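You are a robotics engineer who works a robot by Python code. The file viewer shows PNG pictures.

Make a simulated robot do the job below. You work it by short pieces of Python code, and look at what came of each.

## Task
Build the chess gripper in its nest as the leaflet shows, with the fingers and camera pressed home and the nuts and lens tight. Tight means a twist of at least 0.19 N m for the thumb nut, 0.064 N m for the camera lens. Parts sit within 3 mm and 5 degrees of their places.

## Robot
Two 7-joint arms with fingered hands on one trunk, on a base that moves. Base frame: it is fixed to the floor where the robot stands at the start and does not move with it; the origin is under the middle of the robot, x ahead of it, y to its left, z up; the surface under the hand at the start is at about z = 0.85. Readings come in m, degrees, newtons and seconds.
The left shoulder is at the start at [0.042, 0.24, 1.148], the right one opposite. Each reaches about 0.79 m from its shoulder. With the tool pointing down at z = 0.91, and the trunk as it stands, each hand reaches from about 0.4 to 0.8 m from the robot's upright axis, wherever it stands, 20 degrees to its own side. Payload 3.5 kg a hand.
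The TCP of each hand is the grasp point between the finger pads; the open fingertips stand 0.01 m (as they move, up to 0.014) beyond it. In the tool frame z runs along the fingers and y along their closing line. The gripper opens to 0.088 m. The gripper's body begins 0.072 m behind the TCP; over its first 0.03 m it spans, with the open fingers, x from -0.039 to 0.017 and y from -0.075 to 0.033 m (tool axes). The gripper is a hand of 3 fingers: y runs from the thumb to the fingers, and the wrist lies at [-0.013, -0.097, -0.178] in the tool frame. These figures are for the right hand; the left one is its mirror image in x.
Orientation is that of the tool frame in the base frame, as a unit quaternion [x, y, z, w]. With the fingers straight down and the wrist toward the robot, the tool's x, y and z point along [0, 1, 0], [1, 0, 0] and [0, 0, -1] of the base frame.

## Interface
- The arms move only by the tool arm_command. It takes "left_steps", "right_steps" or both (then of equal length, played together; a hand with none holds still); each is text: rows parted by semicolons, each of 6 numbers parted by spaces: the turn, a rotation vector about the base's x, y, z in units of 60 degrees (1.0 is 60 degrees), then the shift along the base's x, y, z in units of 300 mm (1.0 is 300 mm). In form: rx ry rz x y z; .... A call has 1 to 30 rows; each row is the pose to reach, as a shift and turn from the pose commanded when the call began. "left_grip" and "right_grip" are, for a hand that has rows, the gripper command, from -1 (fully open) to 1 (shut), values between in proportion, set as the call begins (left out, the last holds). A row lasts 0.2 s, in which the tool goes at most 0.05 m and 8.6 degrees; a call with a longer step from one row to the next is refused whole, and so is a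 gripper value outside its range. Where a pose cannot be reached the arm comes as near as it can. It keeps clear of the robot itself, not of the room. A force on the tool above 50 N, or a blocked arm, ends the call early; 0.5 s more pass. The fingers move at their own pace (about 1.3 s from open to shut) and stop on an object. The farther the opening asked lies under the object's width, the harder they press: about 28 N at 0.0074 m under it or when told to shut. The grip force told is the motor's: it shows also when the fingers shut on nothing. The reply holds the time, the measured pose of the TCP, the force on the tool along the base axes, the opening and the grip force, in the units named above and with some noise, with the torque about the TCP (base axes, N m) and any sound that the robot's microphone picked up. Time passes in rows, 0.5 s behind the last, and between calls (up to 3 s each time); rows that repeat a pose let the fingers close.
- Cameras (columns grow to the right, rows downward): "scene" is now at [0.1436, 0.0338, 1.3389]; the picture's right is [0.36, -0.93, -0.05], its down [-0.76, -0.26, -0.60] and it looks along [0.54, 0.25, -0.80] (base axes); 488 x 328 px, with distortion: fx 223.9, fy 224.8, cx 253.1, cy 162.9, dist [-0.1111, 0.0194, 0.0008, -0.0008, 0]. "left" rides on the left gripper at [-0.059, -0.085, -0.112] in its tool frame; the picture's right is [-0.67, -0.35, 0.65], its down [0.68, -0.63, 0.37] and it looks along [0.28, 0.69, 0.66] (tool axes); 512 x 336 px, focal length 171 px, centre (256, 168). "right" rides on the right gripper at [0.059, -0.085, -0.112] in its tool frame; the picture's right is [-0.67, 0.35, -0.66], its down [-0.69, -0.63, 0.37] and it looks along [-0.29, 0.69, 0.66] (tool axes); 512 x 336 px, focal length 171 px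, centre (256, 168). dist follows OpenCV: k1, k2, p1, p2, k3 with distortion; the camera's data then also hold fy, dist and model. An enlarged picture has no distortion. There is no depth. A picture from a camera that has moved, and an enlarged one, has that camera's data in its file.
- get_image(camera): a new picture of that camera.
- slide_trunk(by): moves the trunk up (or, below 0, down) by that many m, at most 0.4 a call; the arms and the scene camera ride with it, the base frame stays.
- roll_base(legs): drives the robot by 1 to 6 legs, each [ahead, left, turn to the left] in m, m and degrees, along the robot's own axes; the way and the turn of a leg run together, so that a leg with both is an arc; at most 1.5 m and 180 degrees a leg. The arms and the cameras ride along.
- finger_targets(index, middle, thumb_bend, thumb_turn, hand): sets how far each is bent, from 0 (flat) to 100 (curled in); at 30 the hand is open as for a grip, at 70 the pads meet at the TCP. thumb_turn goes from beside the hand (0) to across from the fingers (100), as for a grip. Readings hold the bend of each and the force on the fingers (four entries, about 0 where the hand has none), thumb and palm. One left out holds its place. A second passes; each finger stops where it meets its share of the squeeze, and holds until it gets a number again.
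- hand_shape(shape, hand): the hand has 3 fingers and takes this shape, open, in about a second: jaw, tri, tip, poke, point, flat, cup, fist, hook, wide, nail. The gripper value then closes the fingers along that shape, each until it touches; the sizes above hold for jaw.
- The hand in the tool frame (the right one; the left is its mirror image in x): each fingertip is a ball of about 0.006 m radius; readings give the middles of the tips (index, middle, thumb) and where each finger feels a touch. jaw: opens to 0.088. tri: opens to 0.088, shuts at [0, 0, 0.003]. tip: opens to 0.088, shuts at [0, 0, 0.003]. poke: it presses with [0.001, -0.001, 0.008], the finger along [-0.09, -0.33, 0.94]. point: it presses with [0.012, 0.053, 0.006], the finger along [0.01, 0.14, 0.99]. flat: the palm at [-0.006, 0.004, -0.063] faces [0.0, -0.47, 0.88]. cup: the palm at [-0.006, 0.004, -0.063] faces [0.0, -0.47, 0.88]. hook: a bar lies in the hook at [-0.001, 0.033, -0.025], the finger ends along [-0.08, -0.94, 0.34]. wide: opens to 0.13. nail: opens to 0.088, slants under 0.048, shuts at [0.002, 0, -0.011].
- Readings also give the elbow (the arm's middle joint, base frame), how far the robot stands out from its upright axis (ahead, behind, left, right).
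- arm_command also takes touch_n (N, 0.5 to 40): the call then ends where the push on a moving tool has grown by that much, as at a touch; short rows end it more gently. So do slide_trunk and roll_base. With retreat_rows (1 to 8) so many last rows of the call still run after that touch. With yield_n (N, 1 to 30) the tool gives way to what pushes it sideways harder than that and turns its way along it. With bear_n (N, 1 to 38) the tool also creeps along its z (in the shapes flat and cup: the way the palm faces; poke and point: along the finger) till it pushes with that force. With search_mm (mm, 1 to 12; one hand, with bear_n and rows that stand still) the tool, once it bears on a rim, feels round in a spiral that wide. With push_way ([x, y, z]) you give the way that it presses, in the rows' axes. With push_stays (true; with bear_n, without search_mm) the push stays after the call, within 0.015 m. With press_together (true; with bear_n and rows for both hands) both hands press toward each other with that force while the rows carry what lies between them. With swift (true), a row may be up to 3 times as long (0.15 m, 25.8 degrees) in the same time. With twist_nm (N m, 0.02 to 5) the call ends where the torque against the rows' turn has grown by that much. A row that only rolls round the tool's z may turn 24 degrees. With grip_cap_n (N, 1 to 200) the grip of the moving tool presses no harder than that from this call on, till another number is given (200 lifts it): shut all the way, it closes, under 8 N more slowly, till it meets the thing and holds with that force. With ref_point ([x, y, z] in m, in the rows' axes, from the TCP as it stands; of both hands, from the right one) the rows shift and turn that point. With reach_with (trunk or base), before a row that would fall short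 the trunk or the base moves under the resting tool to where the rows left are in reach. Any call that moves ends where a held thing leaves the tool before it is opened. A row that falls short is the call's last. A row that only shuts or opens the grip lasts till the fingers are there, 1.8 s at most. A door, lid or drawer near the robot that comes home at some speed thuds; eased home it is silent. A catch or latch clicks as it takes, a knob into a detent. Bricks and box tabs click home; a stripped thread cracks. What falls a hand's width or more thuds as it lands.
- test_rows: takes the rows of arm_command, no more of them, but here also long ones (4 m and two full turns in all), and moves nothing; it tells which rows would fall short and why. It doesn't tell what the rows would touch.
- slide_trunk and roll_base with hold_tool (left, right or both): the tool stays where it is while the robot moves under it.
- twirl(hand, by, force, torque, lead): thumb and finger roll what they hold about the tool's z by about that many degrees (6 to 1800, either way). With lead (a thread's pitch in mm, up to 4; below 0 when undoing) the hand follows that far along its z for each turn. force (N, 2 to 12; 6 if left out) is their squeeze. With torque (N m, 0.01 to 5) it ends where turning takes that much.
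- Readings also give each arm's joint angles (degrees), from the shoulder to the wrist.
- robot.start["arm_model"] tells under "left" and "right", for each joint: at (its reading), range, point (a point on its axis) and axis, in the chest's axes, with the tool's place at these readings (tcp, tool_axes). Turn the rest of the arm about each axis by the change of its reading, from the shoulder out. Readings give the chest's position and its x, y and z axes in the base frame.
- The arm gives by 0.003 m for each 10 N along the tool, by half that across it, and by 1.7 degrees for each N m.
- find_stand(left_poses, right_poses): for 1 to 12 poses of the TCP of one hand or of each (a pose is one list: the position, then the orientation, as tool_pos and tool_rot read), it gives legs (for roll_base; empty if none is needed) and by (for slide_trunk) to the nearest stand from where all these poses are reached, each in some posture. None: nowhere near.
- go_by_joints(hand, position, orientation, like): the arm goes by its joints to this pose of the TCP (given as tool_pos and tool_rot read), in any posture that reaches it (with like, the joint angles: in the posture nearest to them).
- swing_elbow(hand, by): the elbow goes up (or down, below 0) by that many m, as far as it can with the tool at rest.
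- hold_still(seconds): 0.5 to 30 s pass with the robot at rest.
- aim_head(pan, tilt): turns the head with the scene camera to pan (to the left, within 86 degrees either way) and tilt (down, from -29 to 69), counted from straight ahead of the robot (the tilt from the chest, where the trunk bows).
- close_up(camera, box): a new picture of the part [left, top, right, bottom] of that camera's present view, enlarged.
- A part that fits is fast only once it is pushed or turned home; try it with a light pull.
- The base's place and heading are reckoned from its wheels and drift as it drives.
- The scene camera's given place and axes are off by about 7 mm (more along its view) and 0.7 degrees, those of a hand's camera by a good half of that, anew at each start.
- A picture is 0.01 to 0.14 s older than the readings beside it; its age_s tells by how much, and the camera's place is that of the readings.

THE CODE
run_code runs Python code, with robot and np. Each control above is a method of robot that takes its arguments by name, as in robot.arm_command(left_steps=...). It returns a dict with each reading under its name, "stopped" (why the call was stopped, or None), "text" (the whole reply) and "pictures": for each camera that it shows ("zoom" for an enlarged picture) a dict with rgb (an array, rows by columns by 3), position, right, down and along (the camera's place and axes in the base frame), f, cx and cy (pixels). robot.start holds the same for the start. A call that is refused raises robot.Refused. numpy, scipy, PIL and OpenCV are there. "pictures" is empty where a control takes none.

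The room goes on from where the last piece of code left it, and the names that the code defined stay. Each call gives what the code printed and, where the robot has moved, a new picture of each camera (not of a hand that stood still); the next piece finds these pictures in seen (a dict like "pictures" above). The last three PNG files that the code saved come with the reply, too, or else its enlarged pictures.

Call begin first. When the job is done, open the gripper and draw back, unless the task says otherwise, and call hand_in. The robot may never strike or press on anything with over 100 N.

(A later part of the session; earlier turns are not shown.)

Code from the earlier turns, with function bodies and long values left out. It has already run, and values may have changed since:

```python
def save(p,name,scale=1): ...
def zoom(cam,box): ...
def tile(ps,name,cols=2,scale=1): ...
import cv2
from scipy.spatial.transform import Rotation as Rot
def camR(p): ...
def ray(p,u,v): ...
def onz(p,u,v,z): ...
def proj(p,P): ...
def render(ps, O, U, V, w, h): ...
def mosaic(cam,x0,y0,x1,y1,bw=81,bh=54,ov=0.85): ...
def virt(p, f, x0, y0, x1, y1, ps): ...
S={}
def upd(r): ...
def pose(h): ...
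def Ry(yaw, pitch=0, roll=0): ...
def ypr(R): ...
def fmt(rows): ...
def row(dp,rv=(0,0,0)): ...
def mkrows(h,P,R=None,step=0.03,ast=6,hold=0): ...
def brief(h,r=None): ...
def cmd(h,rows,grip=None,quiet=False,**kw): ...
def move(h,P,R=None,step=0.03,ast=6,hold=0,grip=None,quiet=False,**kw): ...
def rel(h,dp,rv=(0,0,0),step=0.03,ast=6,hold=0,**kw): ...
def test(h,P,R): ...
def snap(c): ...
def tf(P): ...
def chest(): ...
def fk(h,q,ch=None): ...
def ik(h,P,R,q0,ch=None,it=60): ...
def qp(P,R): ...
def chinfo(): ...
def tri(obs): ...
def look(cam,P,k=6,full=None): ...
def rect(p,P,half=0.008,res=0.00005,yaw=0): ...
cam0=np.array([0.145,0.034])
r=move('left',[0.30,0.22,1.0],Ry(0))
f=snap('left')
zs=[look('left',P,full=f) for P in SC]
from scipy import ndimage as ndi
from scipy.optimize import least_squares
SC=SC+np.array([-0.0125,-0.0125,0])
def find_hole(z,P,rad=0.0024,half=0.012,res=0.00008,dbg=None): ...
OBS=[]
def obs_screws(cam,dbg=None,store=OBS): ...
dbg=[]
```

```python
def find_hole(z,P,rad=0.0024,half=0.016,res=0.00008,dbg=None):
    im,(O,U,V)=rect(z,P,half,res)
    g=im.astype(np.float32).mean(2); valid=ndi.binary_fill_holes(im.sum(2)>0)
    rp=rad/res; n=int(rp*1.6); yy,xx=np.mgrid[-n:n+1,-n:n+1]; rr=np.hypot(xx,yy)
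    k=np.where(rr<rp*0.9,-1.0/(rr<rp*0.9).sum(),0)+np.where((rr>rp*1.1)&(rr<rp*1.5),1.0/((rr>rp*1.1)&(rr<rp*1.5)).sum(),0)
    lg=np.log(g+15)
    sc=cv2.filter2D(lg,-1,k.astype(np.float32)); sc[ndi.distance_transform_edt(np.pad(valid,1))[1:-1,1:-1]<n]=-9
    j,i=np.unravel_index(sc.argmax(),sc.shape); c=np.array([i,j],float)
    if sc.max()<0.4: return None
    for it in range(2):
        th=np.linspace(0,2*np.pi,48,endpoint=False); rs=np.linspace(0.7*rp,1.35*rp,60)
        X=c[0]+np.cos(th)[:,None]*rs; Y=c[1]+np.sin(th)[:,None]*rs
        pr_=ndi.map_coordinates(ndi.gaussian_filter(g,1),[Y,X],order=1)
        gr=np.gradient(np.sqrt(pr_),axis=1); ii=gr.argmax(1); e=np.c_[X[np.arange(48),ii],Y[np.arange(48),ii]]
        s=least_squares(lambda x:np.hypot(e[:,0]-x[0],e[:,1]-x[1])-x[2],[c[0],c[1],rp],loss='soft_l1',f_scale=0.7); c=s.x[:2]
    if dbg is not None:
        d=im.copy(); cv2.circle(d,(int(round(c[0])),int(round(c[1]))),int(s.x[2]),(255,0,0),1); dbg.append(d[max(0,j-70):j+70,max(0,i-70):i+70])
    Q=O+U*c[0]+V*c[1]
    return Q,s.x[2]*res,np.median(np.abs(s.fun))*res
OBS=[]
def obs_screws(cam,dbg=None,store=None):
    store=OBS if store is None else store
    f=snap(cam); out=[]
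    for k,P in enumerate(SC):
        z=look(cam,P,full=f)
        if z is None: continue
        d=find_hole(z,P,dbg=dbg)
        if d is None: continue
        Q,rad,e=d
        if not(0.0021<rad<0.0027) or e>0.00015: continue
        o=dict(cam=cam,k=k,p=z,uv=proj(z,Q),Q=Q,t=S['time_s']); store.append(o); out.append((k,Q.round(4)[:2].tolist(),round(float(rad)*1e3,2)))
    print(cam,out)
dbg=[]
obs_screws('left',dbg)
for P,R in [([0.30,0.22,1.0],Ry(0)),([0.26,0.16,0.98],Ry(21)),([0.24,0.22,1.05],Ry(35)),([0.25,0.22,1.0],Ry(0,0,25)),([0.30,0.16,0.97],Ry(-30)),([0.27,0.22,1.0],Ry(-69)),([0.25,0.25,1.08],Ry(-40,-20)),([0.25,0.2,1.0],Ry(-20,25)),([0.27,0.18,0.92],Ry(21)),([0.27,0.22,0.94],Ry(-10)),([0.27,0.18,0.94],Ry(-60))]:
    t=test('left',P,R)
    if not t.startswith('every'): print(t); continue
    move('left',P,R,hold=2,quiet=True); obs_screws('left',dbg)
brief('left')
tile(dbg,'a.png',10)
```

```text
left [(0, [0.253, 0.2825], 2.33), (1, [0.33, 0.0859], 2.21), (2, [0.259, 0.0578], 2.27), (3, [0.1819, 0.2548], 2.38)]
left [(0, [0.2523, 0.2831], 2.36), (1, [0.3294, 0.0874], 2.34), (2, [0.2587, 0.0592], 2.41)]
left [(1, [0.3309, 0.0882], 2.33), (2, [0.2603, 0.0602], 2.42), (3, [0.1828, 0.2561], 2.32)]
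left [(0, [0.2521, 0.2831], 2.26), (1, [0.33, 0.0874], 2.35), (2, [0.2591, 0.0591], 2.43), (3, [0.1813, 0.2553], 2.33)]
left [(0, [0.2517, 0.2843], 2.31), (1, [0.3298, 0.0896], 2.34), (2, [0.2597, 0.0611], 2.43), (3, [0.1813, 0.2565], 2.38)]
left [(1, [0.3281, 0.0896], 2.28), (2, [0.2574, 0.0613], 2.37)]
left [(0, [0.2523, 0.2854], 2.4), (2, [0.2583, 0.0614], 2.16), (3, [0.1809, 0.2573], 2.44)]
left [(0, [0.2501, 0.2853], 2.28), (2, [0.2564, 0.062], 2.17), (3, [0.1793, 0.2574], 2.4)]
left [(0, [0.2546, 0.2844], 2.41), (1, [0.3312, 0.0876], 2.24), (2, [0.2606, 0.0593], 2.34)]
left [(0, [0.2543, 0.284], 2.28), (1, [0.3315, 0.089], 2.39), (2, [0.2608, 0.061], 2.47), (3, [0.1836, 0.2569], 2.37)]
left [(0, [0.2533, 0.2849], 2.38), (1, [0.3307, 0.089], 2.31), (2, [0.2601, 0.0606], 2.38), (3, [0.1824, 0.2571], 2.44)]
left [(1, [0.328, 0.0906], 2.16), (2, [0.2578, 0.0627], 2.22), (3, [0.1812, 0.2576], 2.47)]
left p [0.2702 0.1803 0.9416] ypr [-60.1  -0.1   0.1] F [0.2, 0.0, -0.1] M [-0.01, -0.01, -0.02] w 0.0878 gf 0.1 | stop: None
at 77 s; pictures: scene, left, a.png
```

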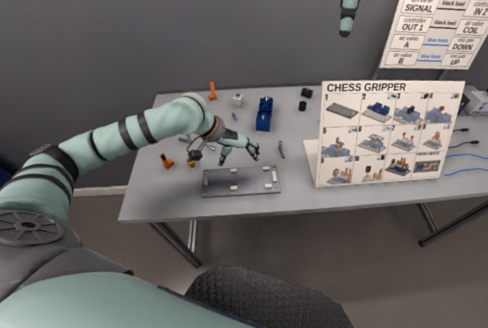

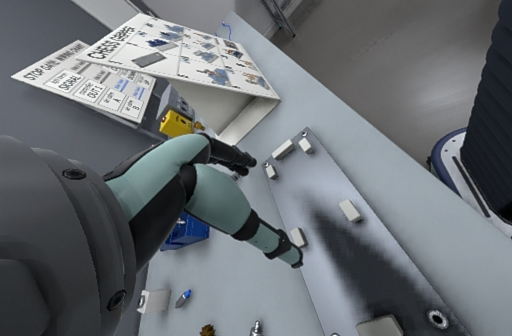

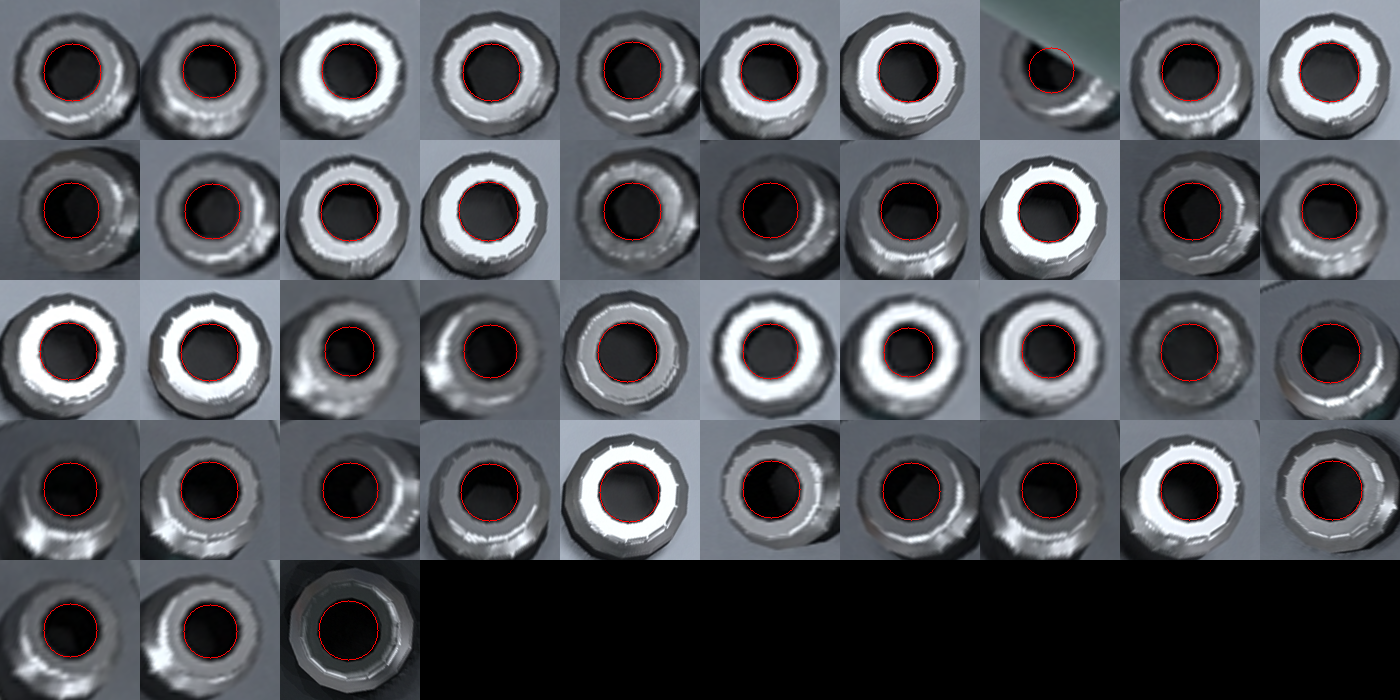

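```python
CAL={c:np.zeros(6) for c in('left','right','scene')}
def corr(p,c):
    q=dict(p); R=camR(p); q['position']=np.asarray(p['position'])+R@c[:3]
    R2=R@Rot.from_rotvec(c[3:]).as_matrix(); q['right'],q['down'],q['along']=R2.T; return q
def calib(obs,cams):
    def res(x):
        X=x[:12].reshape(4,3); out=[]
        for o in obs:
            i=cams.index(o['cam']); q=corr(o['p'],x[12+6*i:18+6*i])
            d=np.linalg.norm(X[o['k']]-q['position'])
            out.append((proj(q,X[o['k']])-o['uv'])/q['f']*d*1e3)
        pri=[x[12+6*i:18+6*i]/np.array([.004]*3+[.007]*3)*0.1 for i in range(len(cams))]
        return np.concatenate(out+pri)
    s=least_squares(res,np.r_[SC.ravel(),np.zeros(6*len(cams))],x_scale=1e-3,loss='soft_l1',f_scale=0.3)
    r=res(s.x)[:2*len(obs)].reshape(-1,2); cov=np.linalg.inv(s.jac.T@s.jac)*np.mean(r**2)
    sd=np.sqrt(np.diag(cov))
    print('rms mm',np.sqrt((r**2).mean()).round(3)); print(s.x[:12].reshape(4,3).round(5),(sd[:12]*1e3).round(2))
    for i,c in enumerate(cams):
        v=s.x[12+6*i:18+6*i]; print(c,(v[:3]*1e3).round(2),np.degrees(v[3:]).round(3),'sd',(sd[12+6*i:15+6*i]*1e3).round(2),np.degrees(sd[15+6*i:18+6*i]).round(3))
    return s.x,r
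x,r=calib(OBS,['left'])
for o,e in zip(OBS,r): print(o['t'],o['k'],e.round(2),end=' | ')
move('left',[0.22,0.40,1.08],Ry(-20))
for P,R in [([0.2,0.08,1.2],Ry(40)),([0.22,0.12,1.05],Ry(50)),([0.24,0.16,0.98],Ry(80)),([0.24,0.14,0.98],Ry(110))]:
    print(test('right',P,R))
print(S['right_joint angles'],S['right_elbow'])
```

```text
rms mm 0.664
[[0.25337 0.28473 0.86397]
 [0.33002 0.09043 0.86418]
 [0.25978 0.06243 0.86463]
 [0.18283 0.25703 0.86341]] [0.46 0.55 1.25 1.09 0.66 1.78 0.55 0.69 1.37 0.57 0.57 1.25]
left [-0.44  0.47 -1.58] [ 0.201 -0.666 -0.075] sd [1.03 0.79 0.84] [0.143 0.162 0.183]
54.3 0 [-0.14 -0.4 ] | 54.3 1 [0.03 0.57] | 54.3 2 [-0.03  0.28] | 54.3 3 [-0.59 -0.23] | 55.9 0 [-1.    0.22] | 55.9 1 [-0.64  0.59] | 55.9 2 [-0.36  0.26] | 57.4 1 [-0.07  0.6 ] | 57.4 2 [-0.01  0.63] | 57.4 3 [0.07 0.22] | 58.9 0 [ 0.6  -1.36] | 58.9 1 [ 0.17 -0.56] | 58.9 2 [-0.05 -1.02] | 58.9 3 [ 0.32 -1.68] | 60.9 0 [-0.84 -0.16] | 60.9 1 [-0.53  0.3 ] | 60.9 2 [-0.81  0.08] | 60.9 3 [-0.97  0.06] | 62.9 1 [-0.7  -0.66] | 62.9 2 [-1.54 -1.02] | 64.8 0 [ 0.23 -0.04] | 64.8 2 [0.88 0.22] | 64.8 3 [0.45 0.63] | 66.8 0 [ 0.1  -0.09] | 66.8 2 [ 0.16 -0.32] | 66.8 3 [0.23 0.03] | 69.1 0 [0.31 0.27] | 69.1 1 [0.75 0.77] | 69.1 2 [0.49 0.43] | 72.3 0 [-0.29  0.49] | 72.3 1 [0.28 0.02] | 72.3 2 [1.34 0.03] | 72.3 3 [-0.02  1.14] | 74.7 0 [ 0.36 -0.46] | 74.7 1 [ 1.22 -0.51] | 74.7 2 [ 1.73 -1.22] | 74.7 3 [0.56 0.11] | 77.3 1 [-0.55 -0.59] | 77.3 2 [-0.95 -1.12] | 77.3 3 [-1.06 -0.37] | left p [0.2206 0.4002 1.0778] ypr [-20.   -0.2  -0.3] F [0.0, -0.2, 0.3] M [0.01, 0.01, -0.03] w 0.0878 gf 0.1 | stop: None
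    ["left joints allow a turn about the tool's z of: [80.0, -10.0]"]
every row is in reach
right fingertips at the last pose, as now bent (base frame): [[0.234, 0.115, 1.198], [0.244, 0.105, 1.197], [0.162, 0.047, 1.199]]
every row is in reach
right fingertips at the last pose, as now bent (base frame): [[0.248, 0.16, 1.048], [0.259, 0.152, 1.047], [0.188, 0.081, 1.049]]
every row is in reach
right fingertips at the last pose, as now bent (base frame): [[0.244, 0.209, 0.978], [0.258, 0.207, 0.977], [0.231, 0.11, 0.979]]
right hand would fall short: row 9, 10, 11, 12 (row 9: joint 7 at its end (1 is at the shoulder); short by 0.033 m and 11.0 degrees; another posture of the arm reaches the last pose; with reach_with the robot looks for a place from which the rows are in reach)
right fingertips at the last pose, as now bent (base frame): [[0.219, 0.184, 0.978], [0.232, 0.19, 0.977], [0.257, 0.092, 0.979]]
[139.9, 46.8, -90.2, 97.7, -107.3, 97.3, -130.0] [0.0718, -0.2824, 1.4958]
at 80 s; pictures: scene, left
```

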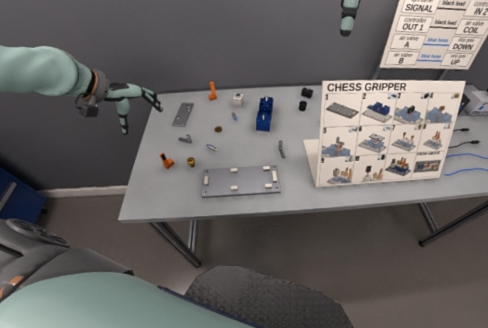

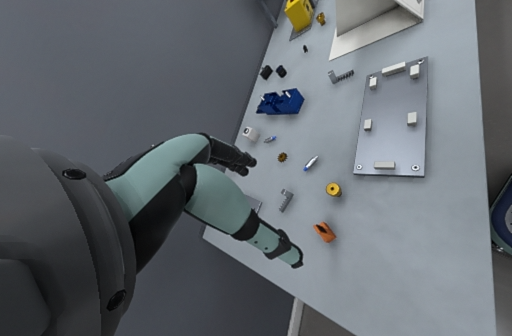

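```python
for o in OBS[:8]: print(o['t'],o['k'],o['p']['position'],o['p']['along'],o['p']['f'])
T=[]
for i in range(4):
    upd(robot.hold_still(seconds=0.5)); f=snap('left'); print(S['left_tool_pos'],S['left_tool_rot'],f['position'],f['along'],f['f'],S['robot x, y, heading'],S['chest position'])
    obs_screws('left',store=T)
print([ (o['k'],(o['uv']-[o['p']['cx'],o['p']['cy']]).round(1).tolist()) for o in T])
```

```text
54.3 0 [0.1649 0.1924 1.1482] [ 0.6911 -0.0225 -0.7225] 1028.3
54.3 1 [0.1649 0.1924 1.1482] [ 0.6911 -0.0225 -0.7225] 1028.3
54.3 2 [0.1649 0.1924 1.1482] [ 0.6911 -0.0225 -0.7225] 1027.5
54.3 3 [0.1649 0.1924 1.1482] [ 0.6911 -0.0225 -0.7225] 1028.3
55.9 0 [0.2145 0.1605 1.1121] [ 0.6912  0.2894 -0.6621] 1027.5
55.9 1 [0.2145 0.1605 1.1121] [ 0.6912  0.2894 -0.6621] 1028.3
55.9 2 [0.2145 0.1605 1.1121] [ 0.6912  0.2894 -0.6621] 1028.3
57.4 1 [0.2014 0.0727 1.0933] [ 0.5498  0.5141 -0.6584] 1028.3
[0.2204, 0.4005, 1.0775] [0.819, 0.574, -0.003, 0.001] [0.1198 0.3741 1.1919] [ 0.7483  0.0279 -0.6627] 171.4 [-0.1631, 0.0006, 0.3] [-0.1731, 0.0023, 1.2341]
left [(0, [0.2513, 0.2837], 2.23), (1, [0.3282, 0.0884], 2.1), (2, [0.2577, 0.0599], 2.24), (3, [0.1805, 0.2555], 2.32)]
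[0.2209, 0.4002, 1.0777] [0.819, 0.574, -0.003, 0.001] [0.1203 0.3739 1.1921] [ 0.7483  0.028  -0.6628] 171.4 [-0.1631, 0.0006, 0.3] [-0.1731, 0.002, 1.2341]
left [(0, [0.2512, 0.2838], 2.24), (2, [0.2577, 0.06], 2.23), (3, [0.1805, 0.2556], 2.32)]
[0.2209, 0.4001, 1.0777] [0.819, 0.574, -0.003, 0.001] [0.1203 0.3738 1.1921] [ 0.7483  0.028  -0.6627] 171.4 [-0.1631, 0.0006, 0.3] [-0.1731, 0.0019, 1.2341]
left [(0, [0.2512, 0.2838], 2.23), (2, [0.2577, 0.06], 2.22), (3, [0.1804, 0.2556], 2.33)]
[0.2209, 0.4002, 1.0777] [0.819, 0.574, -0.003, 0.001] [0.1203 0.3738 1.1921] [ 0.7483  0.028  -0.6627] 171.4 [-0.1631, 0.0006, 0.3] [-0.1731, 0.002, 1.2341]
left [(0, [0.2512, 0.2837], 2.23), (2, [0.2576, 0.0599], 2.22), (3, [0.1804, 0.2555], 2.31)]
[(0, [616.6, -7.7]), (1, [689.5, -551.9]), (2, [982.7, -642.6]), (3, [955.0, -4.6]), (0, [617.8, -6.2]), (2, [984.8, -642.4]), (3, [956.8, -3.0]), (0, [617.9, -6.1]), (2, [984.8, -642.2]), (3, [956.9, -2.6]), (0, [618.0, -6.2]), (2, [985.1, -642.4]), (3, [957.1, -2.8])]
at 82 s; pictures: scene, 332_zoom.png, 333_zoom.png, 334_zoom.png
```

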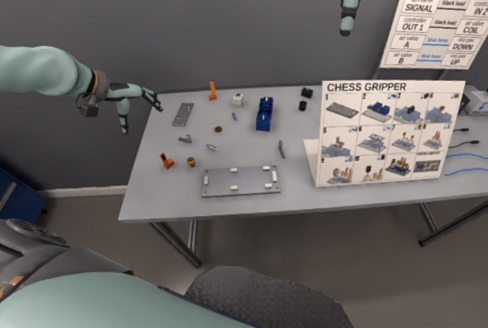

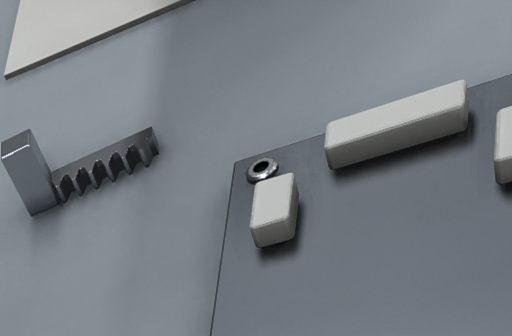

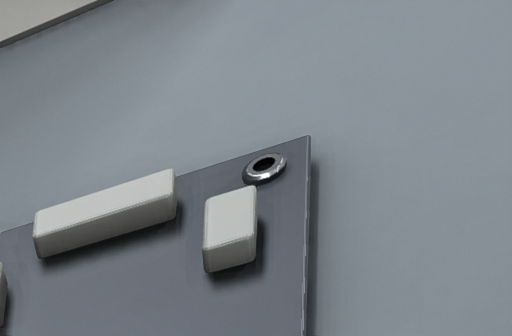

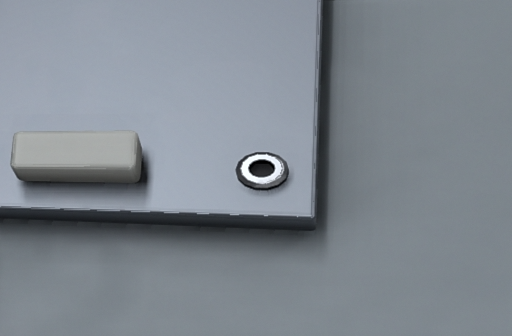

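```python
def calib2(obs,mode):
    ts=sorted(set(o['t'] for o in obs))
    def res(x):
        X=x[:12].reshape(4,3); out=[]
        for o in obs:
            q=corr(o['p'],x[12:18]); i=ts.index(o['t'])
            if mode=='pose': q=corr(q,x[21+6*i:27+6*i])
            d=np.linalg.norm(X[o['k']]-q['position'])
            n=(proj(q,X[o['k']])-[q['cx'],q['cy']])/q['f']
            n=n*(1+x[18]+x[19]*(n@n))
            out.append((n-(o['uv']-[q['cx'],q['cy']])/q['f'])*d*1e3)
        pri=[x[12:18]/np.array([.004]*3+[.007]*3)*0.05, x[18:21]*(1 if mode=='f' else 1e4)]
        if mode=='pose': pri.append(x[21:]/np.tile([.0007]*3+[.002]*3,len(ts))*0.05)
        return np.concatenate(out+pri)
    s=least_squares(res,np.r_[SC.ravel(),np.zeros(9+(6*len(ts) if mode=='pose' else 0))],x_scale=1e-3)
    r=res(s.x)[:2*len(obs)]; print(mode,'rms',np.sqrt((r**2).mean()),s.x[:12].reshape(4,3).round(4),(s.x[12:15]*1e3).round(2),np.degrees(s.x[15:18]).round(2),s.x[18:20])
    if mode=='pose':
        D_=s.x[21:].reshape(-1,6); print(np.c_[D_[:,:3]*1e3,np.degrees(D_[:,3:])].round(2))
    X=s.x[:12].reshape(4,3); print([np.linalg.norm(X[i]-X[(i+1)%4]).round(5) for i in range(4)])
calib2(OBS,'f'); calib2(OBS,'pose')
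```

```text
f rms 0.6260260406596734 [[0.253  0.2848 0.8638]
 [0.33   0.0902 0.864 ]
 [0.2596 0.0625 0.8643]
 [0.1825 0.2571 0.8631]] [-0.28  0.76 -2.37] [ 0.25 -0.69 -0.09] [-0.00056861  0.00303051]
[np.float64(0.20922), np.float64(0.07561), np.float64(0.20933), np.float64(0.07573)]
pose rms 0.011211338249160749 [[0.253  0.2853 0.8633]
 [0.3307 0.0903 0.8636]
 [0.2601 0.0622 0.8636]
 [0.1824 0.2572 0.8632]] [-1.17  0.74 -1.7 ] [ 0.19 -0.54 -0.17] [ 4.03474247e-09 -1.08851154e-08]
[[-0.18  0.14  0.14  0.   -0.02  0.06]
 [-0.81  0.1  -0.07 -0.05 -0.02  0.01]
 [-0.14  0.4  -0.22  0.04  0.01 -0.02]
 [ 0.11 -0.45  0.79  0.07  0.05  0.02]
 [-0.19  0.46 -0.03  0.06 -0.05  0.03]
 [-0.2  -0.51  1.15  0.05 -0.05 -0.04]
 [ 0.79  0.35  0.47 -0.03  0.06  0.01]
 [ 0.03 -0.08 -0.43 -0.05  0.   -0.04]
 [ 0.42  0.62 -0.09 -0.02 -0.01  0.01]
 [ 0.16 -0.17 -0.93 -0.06 -0.05 -0.04]
 [ 0.42 -0.47 -0.41 -0.04  0.07  0.07]
 [-0.45 -0.36 -0.43  0.04 -0.02 -0.08]]
[np.float64(0.20989), np.float64(0.07596), np.float64(0.20994), np.float64(0.076)]
at 82 s; pictures: none, as the robot has not moved
```

```python
CAL['left']=np.r_[np.array([-1.17,0.74,-1.7])*1e-3,np.radians([0.19,-0.54,-0.17])]
SC=np.array([[0.253,0.2853,0.8634],[0.3307,0.0903,0.8634],[0.2601,0.0622,0.8634],[0.1824,0.2572,0.8634]])
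def goto(h,P,R,**kw):
    t=test(h,P,R)
    if not t.startswith('every'): print('SKIP',t); return None
    return move(h,P,R,**kw)
OB2=[]
obs_screws('right',store=OB2)
for P,R in [([0.2,0.10,1.2],Ry(40)),([0.22,0.12,1.05],Ry(50)),([0.24,0.16,0.98],Ry(80)),([0.22,0.16,1.0],Ry(60,25)),([0.26,0.18,1.0],Ry(40,-10,15)),([0.24,0.14,0.97],Ry(20)),([0.20,0.10,1.0],Ry(20,0,-20))]:
    if goto('right',P,R,hold=2,quiet=True): obs_screws('right',store=OB2)
brief('right'); print(S['right_joint angles'],S['right_elbow'])
```

```text
right [(0, [0.2608, 0.2836], 2.22), (1, [0.338, 0.0882], 2.11), (2, [0.2671, 0.0603], 2.17)]
right [(0, [0.2608, 0.288], 2.14), (2, [0.2667, 0.0636], 2.14), (3, [0.1897, 0.2599], 2.2)]
right [(2, [0.2672, 0.0648], 2.24), (3, [0.1905, 0.2618], 2.25)]
right [(0, [0.2581, 0.2927], 2.2), (1, [0.3348, 0.0956], 2.32), (2, [0.2638, 0.0678], 2.38), (3, [0.1868, 0.2646], 2.24)]
SKIP right hand would fall short: row 4 (row 4: joint 5 at its end (1 is at the shoulder); short by 0.006 m and 6.0 degrees; another posture of the arm reaches the last pose; with reach_with the robot looks for a place from which the rows are in reach)
right fingertips at the last pose, as now bent (base frame): [[0.238, 0.201, 1.02], [0.25, 0.195, 1.02], [0.197, 0.12, 0.979]]
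SKIP right hand would fall short: row 2, 3, 4, 5 (row 2: the arm would meet the robot's body; short by 0.006 m and 8.0 degrees; another posture of the arm reaches the last pose; with reach_with the robot looks for a place from which the rows are in reach)
right fingertips at the last pose, as now bent (base frame): [[0.293, 0.214, 0.992], [0.302, 0.204, 0.988], [0.222, 0.148, 1.009]]
right [(0, [0.2617, 0.2862], 2.34), (1, [0.3394, 0.0882], 2.19), (3, [0.19, 0.2579], 2.4)]
right [(0, [0.2627, 0.2871], 2.35), (2, [0.2684, 0.0609], 2.16), (3, [0.1907, 0.2586], 2.41)]
right p [0.1999 0.1006 1.0001] ypr [ 20.2  -0.2 -19.9] F [0.0, 0.2, 0.3] M [0.0, 0.02, 0.02] w 0.0872 gf 0.1 | stop: None
[123.5, 4.7, -107.5, 103.5, -133.7, 83.2, -99.1] [0.1349, -0.0992, 1.369]
at 93 s; pictures: scene, right, 374_zoom.png, 375_zoom.png, 376_zoom.png
```

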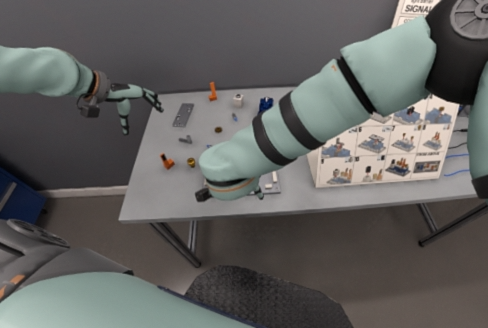

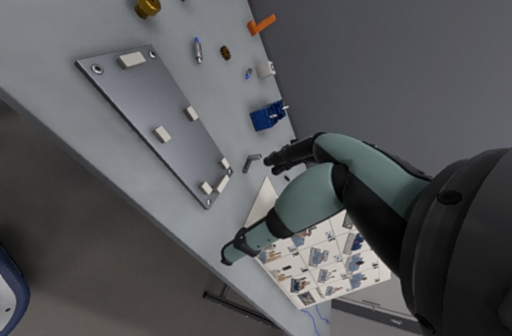

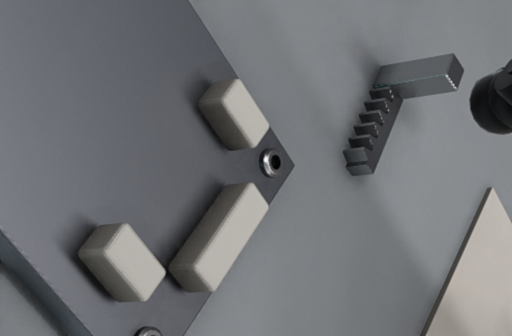

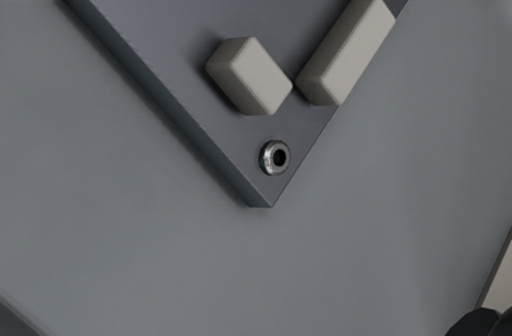

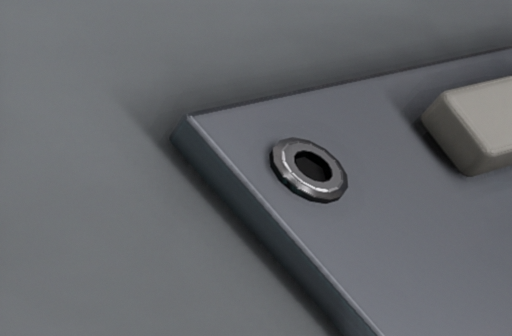

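```python
def fit_cal(obs,w=0.1):
    def res(c):
        out=[]
        for o in obs:
            q=corr(o['p'],c); d=np.linalg.norm(SC[o['k']]-q['position'])
            out.append((proj(q,SC[o['k']])-o['uv'])/q['f']*d*1e3)
        return np.concatenate(out+[c/np.array([.005]*3+[.008]*3)*w])
    s=least_squares(res,np.zeros(6),x_scale=1e-3); print((s.x[:3]*1e3).round(2),np.degrees(s.x[3:]).round(2),np.sqrt((s.fun[:-6]**2).mean())); return s.x
CAL['right']=fit_cal(OB2,0.7)
goto('right',[0.16,-0.08,1.08],Ry(40))
r=upd(robot.swing_elbow(hand='right',by=-0.15)); brief('right',r); print(S['right_joint angles'],S['right_elbow'])
SN=np.array([[-0.105,0.038,0.0134],[0.105,0.038,0.0134],[0.105,-0.038,0.0134],[-0.105,-0.038,0.0134]])
d=SC[1]-SC[0]+SC[2]-SC[3]
NEST=dict(p=SC.mean(0)-[0,0,0.0134],a=np.degrees(np.arctan2(d[1],d[0])))
print(NEST)
def NR(): return Rot.from_euler('z',NEST['a'],degrees=True)
def n2b(P): return NR().apply(P)+NEST['p']
def b2n(P): return NR().inv().apply(np.asarray(P)-NEST['p'])
def xform(p,R,t):
    q=dict(p); q['position']=R.apply(p['position'])+t
    for k in('right','down','along'): q[k]=R.apply(p[k])
    return q
class View:
    # pictures of one camera at one moment, in the nest frame
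    def __init__(s,cam,fix=True,quiet=False,half=0.012,dbg=None,skip=()):
        s.cam=cam; s.raw=snap(cam); s.c=np.zeros(6); s.Ri=NR().inv(); s.t=-s.Ri.apply(NEST['p']); s.z=[]; s.obs=[]
        s.tool={h:pose(h) for h in('left','right')}
        if fix: s.fix(quiet,half,dbg,skip)
    def cv(s,p): return corr(xform(corr(p,CAL[s.cam]),s.Ri,s.t),s.c)
    @property
    def full(s): return s.cv(s.raw)
    def rawlook(s,P,k=6):
        f=s.full; H,W=f['rgb'].shape[:2]
        if (np.asarray(P)-f['position'])@f['along']<0.02: return None
        u,v=proj(f,P); bw,bh=W/k,H/k
        if not(2<u<W-2 and 2<v<H-2): return None
        x0=min(max(u-bw/2,0),W-bw); y0=min(max(v-bh/2,0),H-bh)
        return zoom(s.cam,[x0,y0,x0+bw,y0+bh])
    def look(s,P,k=6):
        z=s.rawlook(P,k)
        if z is None: return None
        z=s.cv(z); s.z.append(z); return z
    def cover(s,pts,k=6):
        f=s.full; H,W=f['rgb'].shape[:2]; uv=proj(f,np.asarray(pts)); bw,bh=W/k,H/k
        x0,y0=np.clip(uv.min(0),0,[W,H]); x1,y1=np.clip(uv.max(0),0,[W,H])
        if x1-x0<bw: x0=min(max((x0+x1-bw)/2,0),W-bw); x1=x0+bw
        if y1-y0<bh: y0=min(max((y0+y1-bh)/2,0),H-bh); y1=y0+bh
        zs=[s.cv(z) for z in mosaic(s.cam,x0,y0,x1-1e-6,y1-1e-6,bw-2e-6,bh-2e-6,0.9)]; s.z+=zs; return zs
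    def fix(s,quiet,half,dbg,skip):
        for k,P in enumerate(SN):
            if k in skip: continue
            zr=s.rawlook(P)
            if zr is None: continue
            z=s.cv(zr); d=find_hole(z,P,half=half,dbg=dbg)
            if d is None: continue
            Q,rad,e=d
            if not((0.0020 if s.cam!='scene' else 0.0016)<rad<0.0027) or e>0.00015: continue
            s.obs.append((k,z,proj(z,Q),Q-P))
        s.n=len(s.obs)
        if not s.obs: print(s.cam,'NO SCREWS'); return
        sig=np.array([.001]*3+[.0015]*3)*(3 if s.cam=='scene' else 1)
        def res(c):
            out=[]
            for k,z,uv,_ in s.obs:
                q=corr(z,c); out.append((proj(q,SN[k])-uv)/0.4)
            return np.concatenate(out+[c/sig])
        r=least_squares(res,np.zeros(6),x_scale=1e-3); s.c=r.x
        if not quiet: print(s.cam,'screws',[(k,(d[:2]*1e3).round(1).tolist()) for k,_,_,d in s.obs],'corr',(camR(s.full)@s.c[:3]*1e3).round(1),np.degrees(s.c[3:]).round(2),'res px',np.abs(r.fun[:-6]*0.4).max().round(2))
def topview(zs,P,hx,hy=None,res=0.0001,grid=0.01):
    hy=hy or hx; w=int(round(2*hx/res))+1; h=int(round(2*hy/res))+1
    O=np.array([P[0]-hx,P[1]+hy,P[2]]); im=render(zs if isinstance(zs,list) else [zs],O,[res,0,0],[0,-res,0],w,h)
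    if grid:
        for x in np.arange(np.ceil(O[0]/grid),(O[0]+2*hx)/grid)*grid:
            i=int(round((x-O[0])/res)); cv2.line(im,(i,0),(i,8),(255,255,0),1); cv2.putText(im,'%g'%round(x*1e3),(i-10,20),0,0.4,(255,255,0),1)
            for y in np.arange(np.ceil((O[1]-2*hy)/grid),O[1]/grid)*grid:
                j=int(round((O[1]-y)/res)); cv2.drawMarker(im,(i,j),(255,0,0),cv2.MARKER_CROSS,5,1)
        for y in np.arange(np.ceil((O[1]-2*hy)/grid),O[1]/grid)*grid:
            j=int(round((O[1]-y)/res)); cv2.putText(im,'%g'%round(y*1e3),(2,j+4),0,0.4,(255,255,0),1)
    return im
OB3=[]; SC0=SC.copy(); SC=SC0+[0.008,0.008,0]; obs_screws('scene',store=OB3); SC=SC0
```

```text
[-5.06  2.89 -4.02] [ 0.13 -0.07 -0.22] 0.3834684344762599
SKIP right hand would fall short: row 5 (row 5: joint 4 at its end (1 is at the shoulder); short by 0.028 m and 4.0 degrees; the last pose is in reach with the trunk moved by -0.05 m; with reach_with the robot looks for a place from which the rows are in reach)
right fingertips at the last pose, as now bent (base frame): [[0.194, -0.045, 1.079], [0.203, -0.056, 1.078], [0.121, -0.113, 1.079]]
right p [0.1987 0.1    1.0007] ypr [ 20.2  -0.1 -20.3] F [-0.5, 0.8, -0.9] M [-0.01, -0.01, 0.03] w 0.088 gf 0.2 | stop: None
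    ['right hand out of reach, approached as far as the arm can: row 1']
[100.9, 8.2, -91.3, 103.4, -162.8, 113.5, -124.0] [0.1757, -0.1418, 1.2716]
{'p': array([0.25655, 0.17375, 0.85   ]), 'a': np.float64(-68.27461990043652)}
scene [(2, [0.2678, 0.0736], 2.12)]
at 94 s; pictures: scene, 382_zoom.png, 383_zoom.png, 384_zoom.png
```

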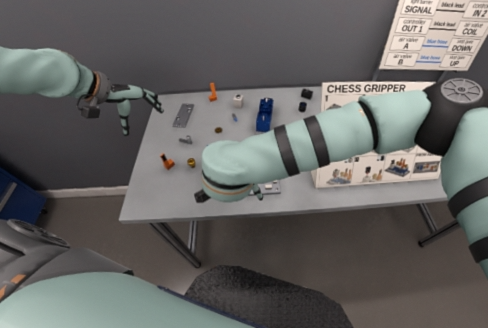

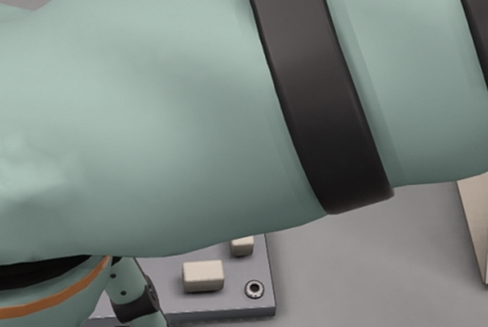

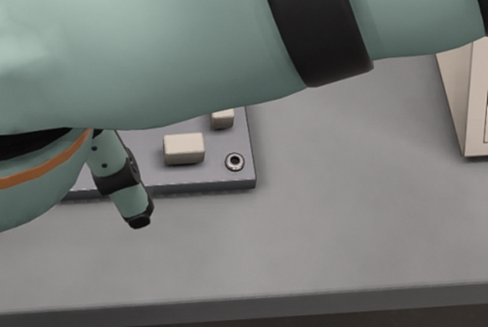

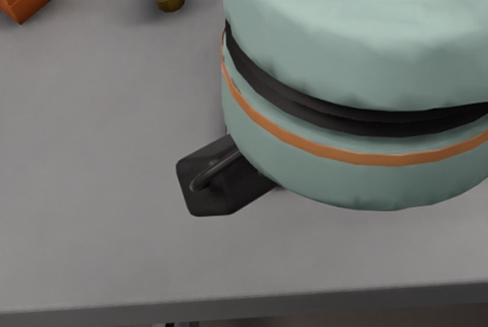

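```python
def goto(h,P,R,**kw):
    t=test(h,P,R)
    if not t.startswith('every'): raise RuntimeError('not in reach: '+t)
    return move(h,P,R,**kw)
def r2b(P):
    x,y,a=S['robot x, y, heading']; return Rot.from_euler('z',a,degrees=True).apply(P)+[x,y,0]
VR1=View('right'); ZR1=VR1.cover([[x,y,z] for x in(-.115,.115) for y in(-.05,.05) for z in(0,.02)])
goto('right',[0.22,0.06,1.22],Ry(20))
goto('right',r2b([0.42,-0.28,1.30]),Ry(0)); print(S['right_joint angles'],S['right_elbow'])
SC=SC0+[0.008,0.008,0]; OB3=[]; obs_screws('scene',store=OB3); SC=SC0
CAL['scene']=fit_cal(OB3,0.3)
goto('left',[0.29,0.22,1.02],Ry(10))
VL1=View('left'); ZL1=VL1.cover([[x,y,z] for x in(-.115,.115) for y in(-.05,.05) for z in(0,.02)])
print(len(ZR1),len(ZL1),VL1.full['position'],VR1.full['position'])
tile([topview(ZL1,[0,0,0.02],0.12,0.055,0.00015),topview(ZR1,[0,0,0.02],0.12,0.055,0.00015)],'a.png',1)
```

```text
right screws [(0, [-1.0, -0.9]), (2, [-0.1, -0.7]), (3, [-0.8, -1.2])] corr [ 0.5  1.5 -0.7] [-0.08  0.    0.07] res px 0.19
right p [0.2207 0.0598 1.2212] ypr [20.  -0.2  0. ] F [0.3, 0.6, 0.8] M [-0.01, 0.01, -0.02] w 0.088 gf 0.0 | stop: None
    ["right joints allow a turn about the tool's z of: [110.0, -40.0]"]
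right p [ 0.258  -0.2767  1.2993] ypr [ 0.   0.2 -0.1] F [0.3, -0.4, 0.6] M [0.02, 0.0, 0.03] w 0.088 gf 0.0 | stop: None
    ["right joints allow a turn about the tool's z of: [160.0, -10.0]"]
[109.5, 93.3, -68.3, 117.3, -116.3, 101.5, -160.2] [-0.0186, -0.4924, 1.3777]
scene []
code26:9: RuntimeWarning: Mean of empty slice.
  s=least_squares(res,np.zeros(6),x_scale=1e-3); print((s.x[:3]*1e3).round(2),np.degrees(s.x[3:]).round(2),np.sqrt((s.fun[:-6]**2).mean())); return s.x
numpy/_core/_methods.py:144: RuntimeWarning: invalid value encountered in scalar divide
  ret = ret.dtype.type(ret / rcount)
[0. 0. 0.] [0. 0. 0.] nan
left p [0.2903 0.2196 1.022 ] ypr [9.8 0.1 0.2] F [-0.4, 0.0, -0.2] M [0.01, -0.02, 0.02] w 0.0878 gf 0.0 | stop: None
    ["left joints allow a turn about the tool's z of: [160.0, -30.0]"]
left screws [(0, [0.4, -0.5]), (1, [0.9, -0.6]), (2, [0.8, -0.9]), (3, [0.3, -0.7])] corr [-0.4  0.8 -0.7] [-0.04 -0.03  0.  ] res px 0.18
12 12 [ 0.0096455  -0.05014391  0.28582967] [-0.05158696 -0.16890193  0.23261268]
at 103 s; pictures: scene, right, left, a.png
```

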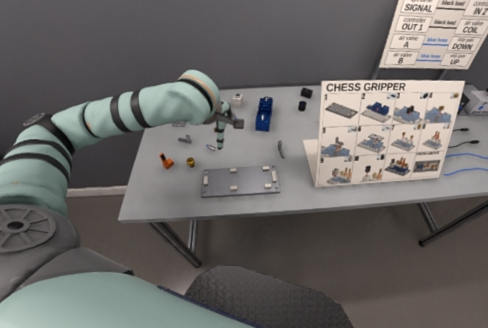

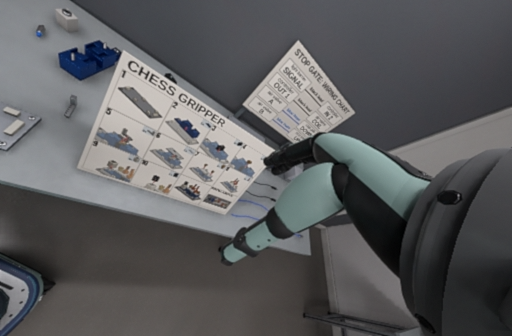

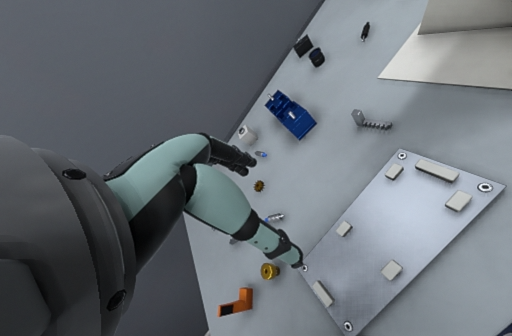

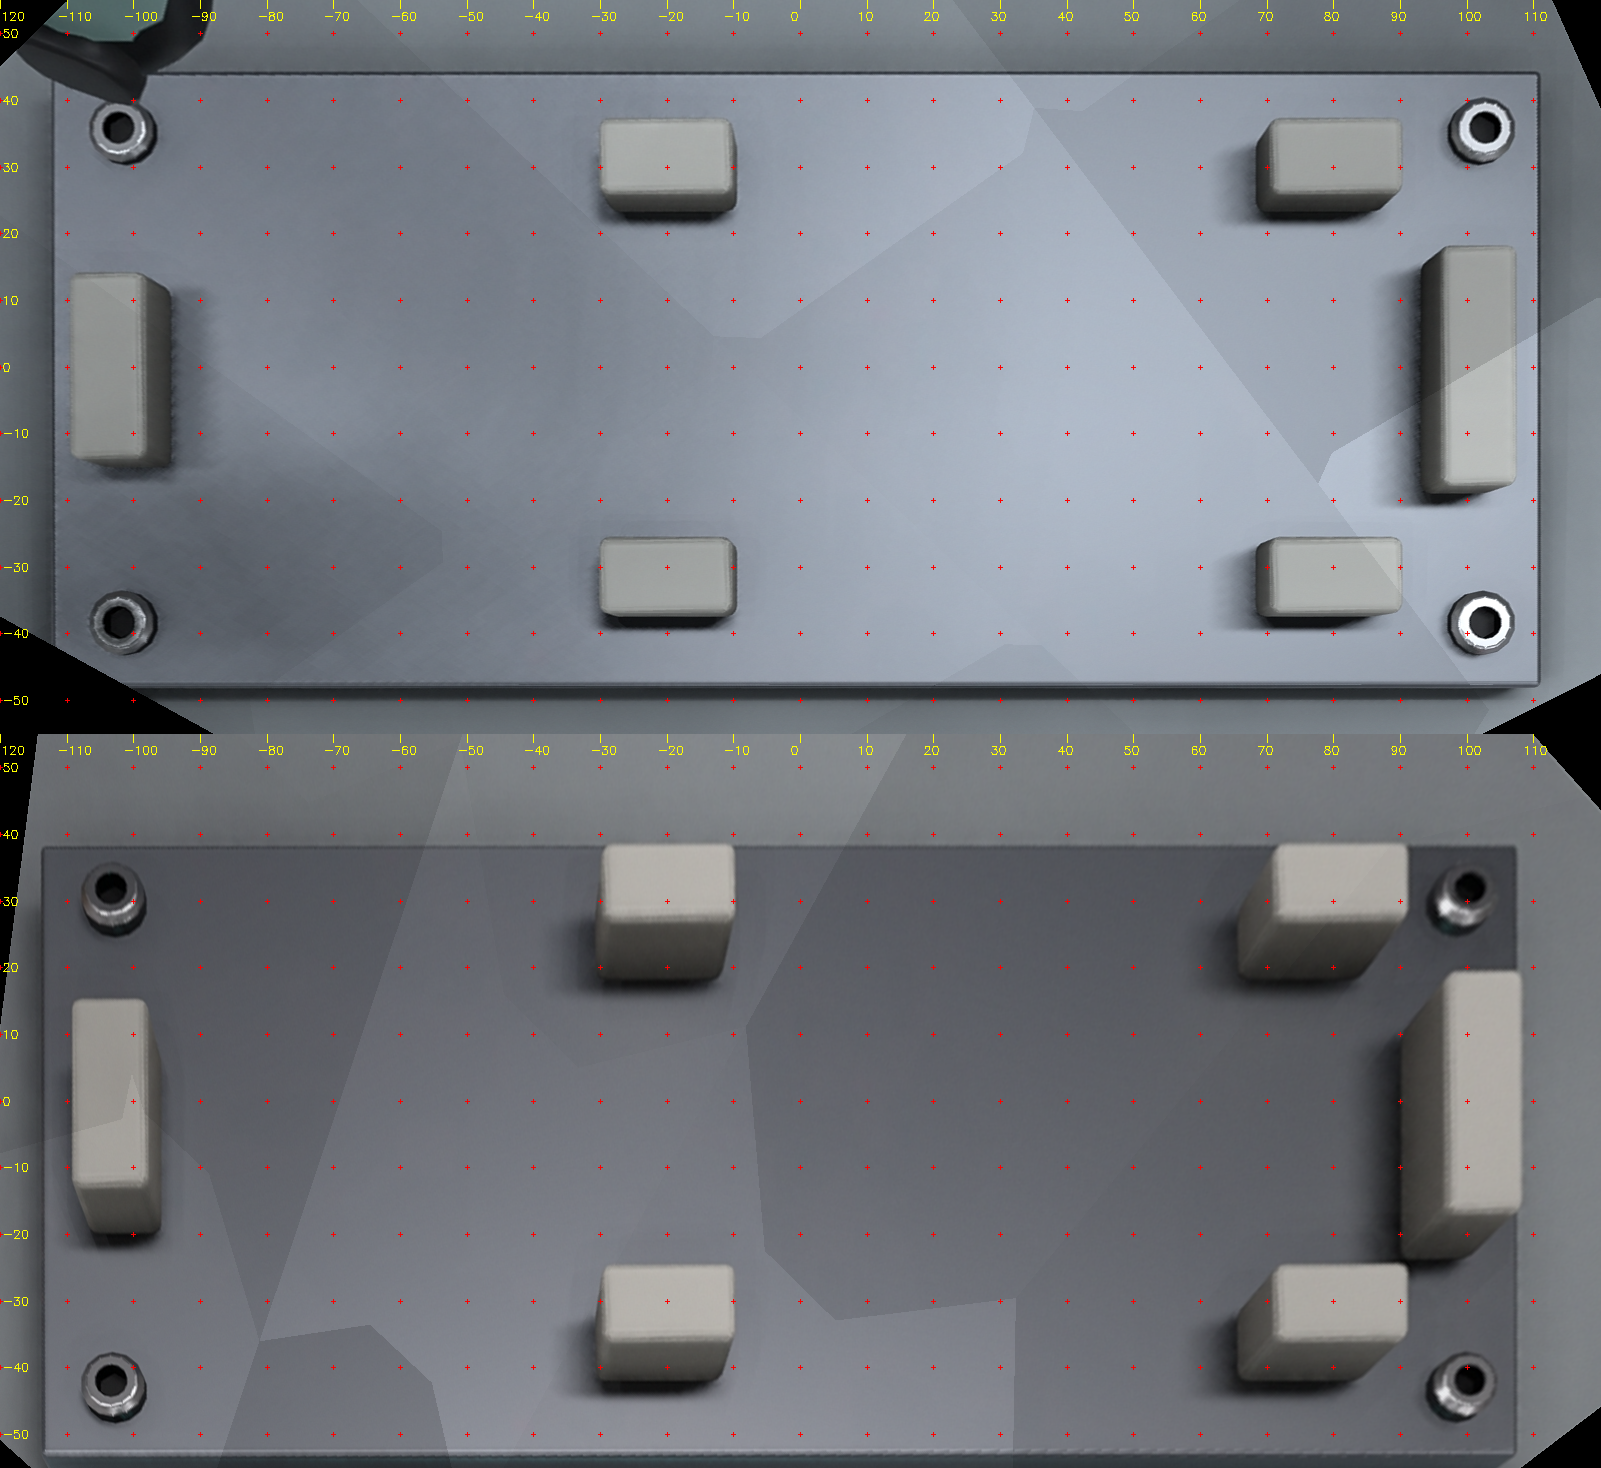

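```python
ims=[]
for Z in (ZL1,ZR1):
    ims+= [topview(Z,[-0.100,0,0.022],0.012,0.02,0.00008,0.005),topview(Z,[0.100,0,0.022],0.012,0.02,0.00008,0.005),topview(Z,[-0.02,0.025,0.022],0.012,0.02,0.00008,0.005),topview(Z,[-0.02,-0.025,0.022],0.012,0.02,0.00008,0.005),topview(Z,[0.08,0.025,0.022],0.012,0.02,0.00008,0.005)]
tile(ims,'a.png',5)
```

```text
at 103 s; pictures: a.png
```

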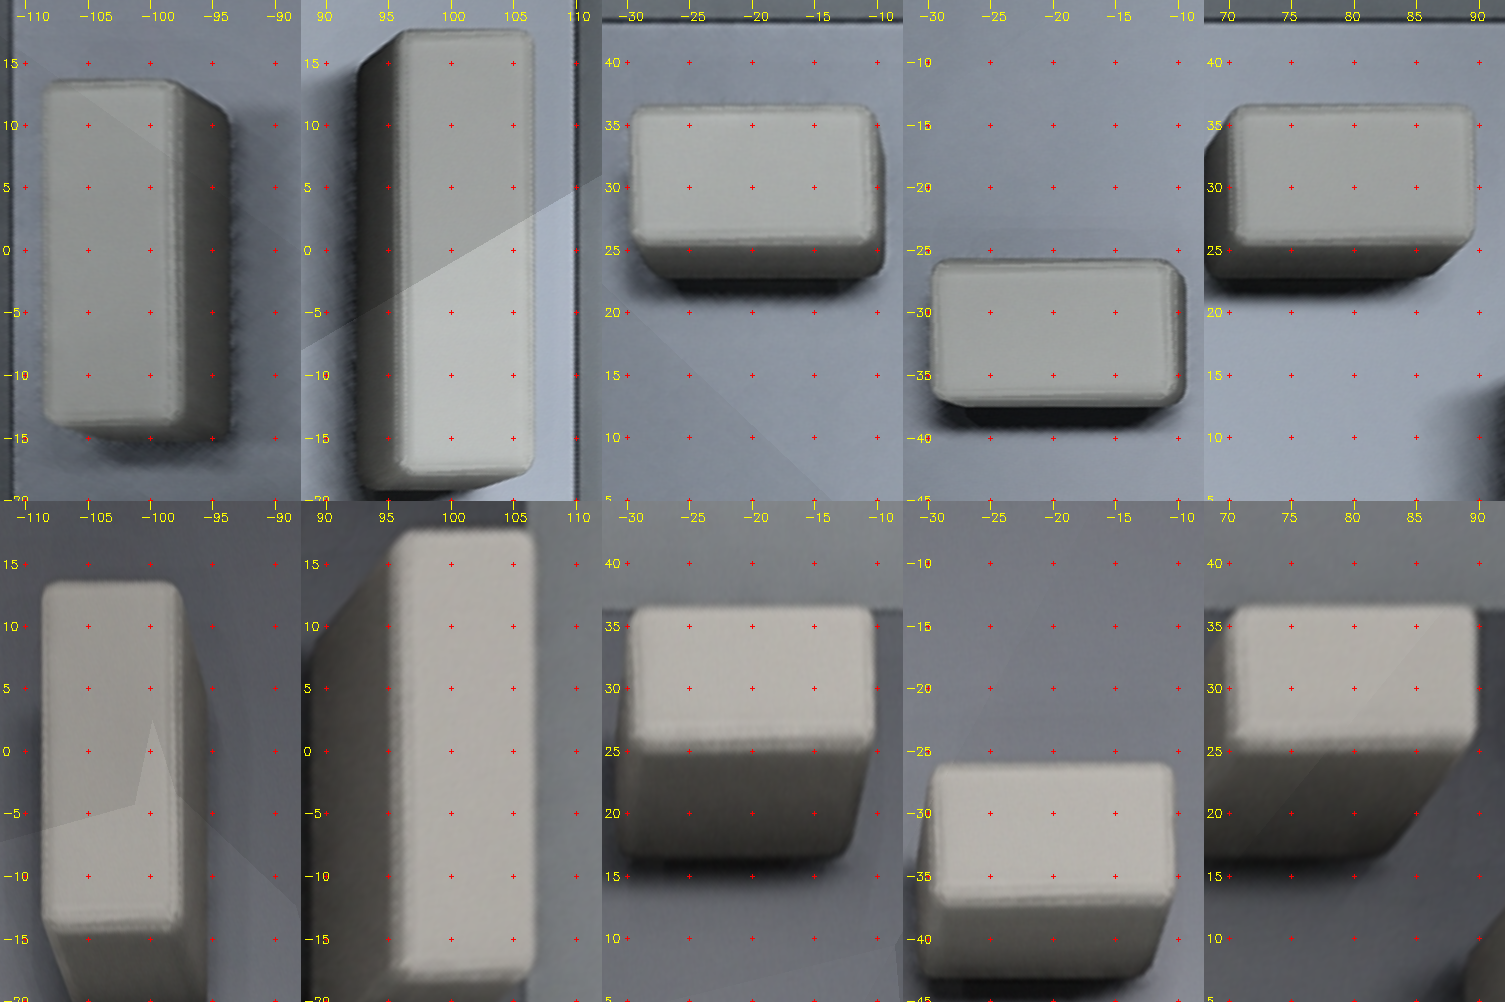

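```python
goto('left',[0.24,0.30,1.10],Ry(-20))
r=upd(robot.roll_base(legs=[[0.14,0,0]])); chinfo(); brief('left',r)
r=upd(robot.slide_trunk(by=-0.05)); chinfo(); brief('left',r); brief('right')
def relocate(cam='left',half=0.025):
    # find the nest anew in the odometry frame
    v=View(cam,fix=False); v.fix(True,half,None,())
    if v.n<2: print('relocate failed',v.n); return v
    Pn=np.array([SN[k] for k,_,_,_ in v.obs]); Q=Pn+np.array([d for _,_,_,d in v.obs])
    a=Pn[:,:2]-Pn[:,:2].mean(0); b=Q[:,:2]-Q[:,:2].mean(0)
    ang=np.arctan2((a[:,0]*b[:,1]-a[:,1]*b[:,0]).sum(),(a*b).sum()); Rr=Rot.from_euler('z',ang)
    t=Q.mean(0)-Rr.apply(Pn.mean(0)); t[2]=0
    NEST['p']=n2b(t); NEST['a']+=np.degrees(ang); print('nest moved',(t*1e3).round(1),np.degrees(ang).round(2),'n',v.n,'scale',np.sqrt((b**2).sum()/(a**2).sum()).round(4),NEST)
    return v
relocate()
def HN(yaw,pitch=0,roll=0): return Ry(yaw+NEST['a']+90,pitch,roll)
def gn(P,yaw,pitch=0,roll=0,h='left',**kw): return goto(h,n2b(P),HN(yaw,pitch,roll),**kw)
def pn(h='left'):
    p,R=pose(h); e=ypr(R); return b2n(p),np.array([(e[0]-NEST['a']-90+180)%360-180,e[1],e[2]])
print(pn(), b2n([0.547,0.183,0.85]))
```

```text
left p [0.2363 0.2998 1.0996] ypr [-19.8  -0.    0. ] F [0.4, -0.5, 0.3] M [-0.03, 0.0, -0.03] w 0.0878 gf 0.0 | stop: None
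    ["left joints allow a turn about the tool's z of: [90.0, -70.0]"]
chest [-2.8400e-02  6.0000e-04  1.2316e+00] bow 3.6 [-0.306, 0.148] [-0.021, -0.0016, 0.0] [0.484, 0.239, 0.603, 0.563]
left p [0.3794 0.301  1.099 ] ypr [-19.8  -0.1  -0.1] F [-0.1, -0.2, 1.1] M [0.0, -0.01, 0.01] w 0.0878 gf 0.1 | stop: None
chest [-1.5800e-02  8.0000e-04  1.1792e+00] bow 6.2 [-0.256, 0.198] [-0.0212, -0.0016, 0.0] [0.483, 0.239, 0.601, 0.565]
left p [0.3795 0.3006 1.0507] ypr [-19.8  -0.2  -0.1] F [-0.5, -0.3, 0.5] M [-0.01, 0.0, 0.0] w 0.0878 gf 0.1 | stop: None
right p [ 0.4006 -0.2758  1.249 ] ypr [ 0.   0.3 -0.2] F [-0.1, 0.2, -0.6] M [0.04, 0.0, -0.01] w 0.088 gf 0.1 | stop: None
nest moved [0.3 0.9 0. ] 0.01 n 2 scale 0.9989 {'p': array([0.25747516, 0.17375995, 0.85      ]), 'a': np.float64(-68.26204277354606)}
(array([-0.07262674,  0.1603241 ,  0.2007    ]), array([-41.52882285,  -0.22557226,  -0.12161259])) [0.09864609 0.27235815 0.        ]
at 108 s; pictures: scene, right, left, 437_zoom.png, 438_zoom.png
```

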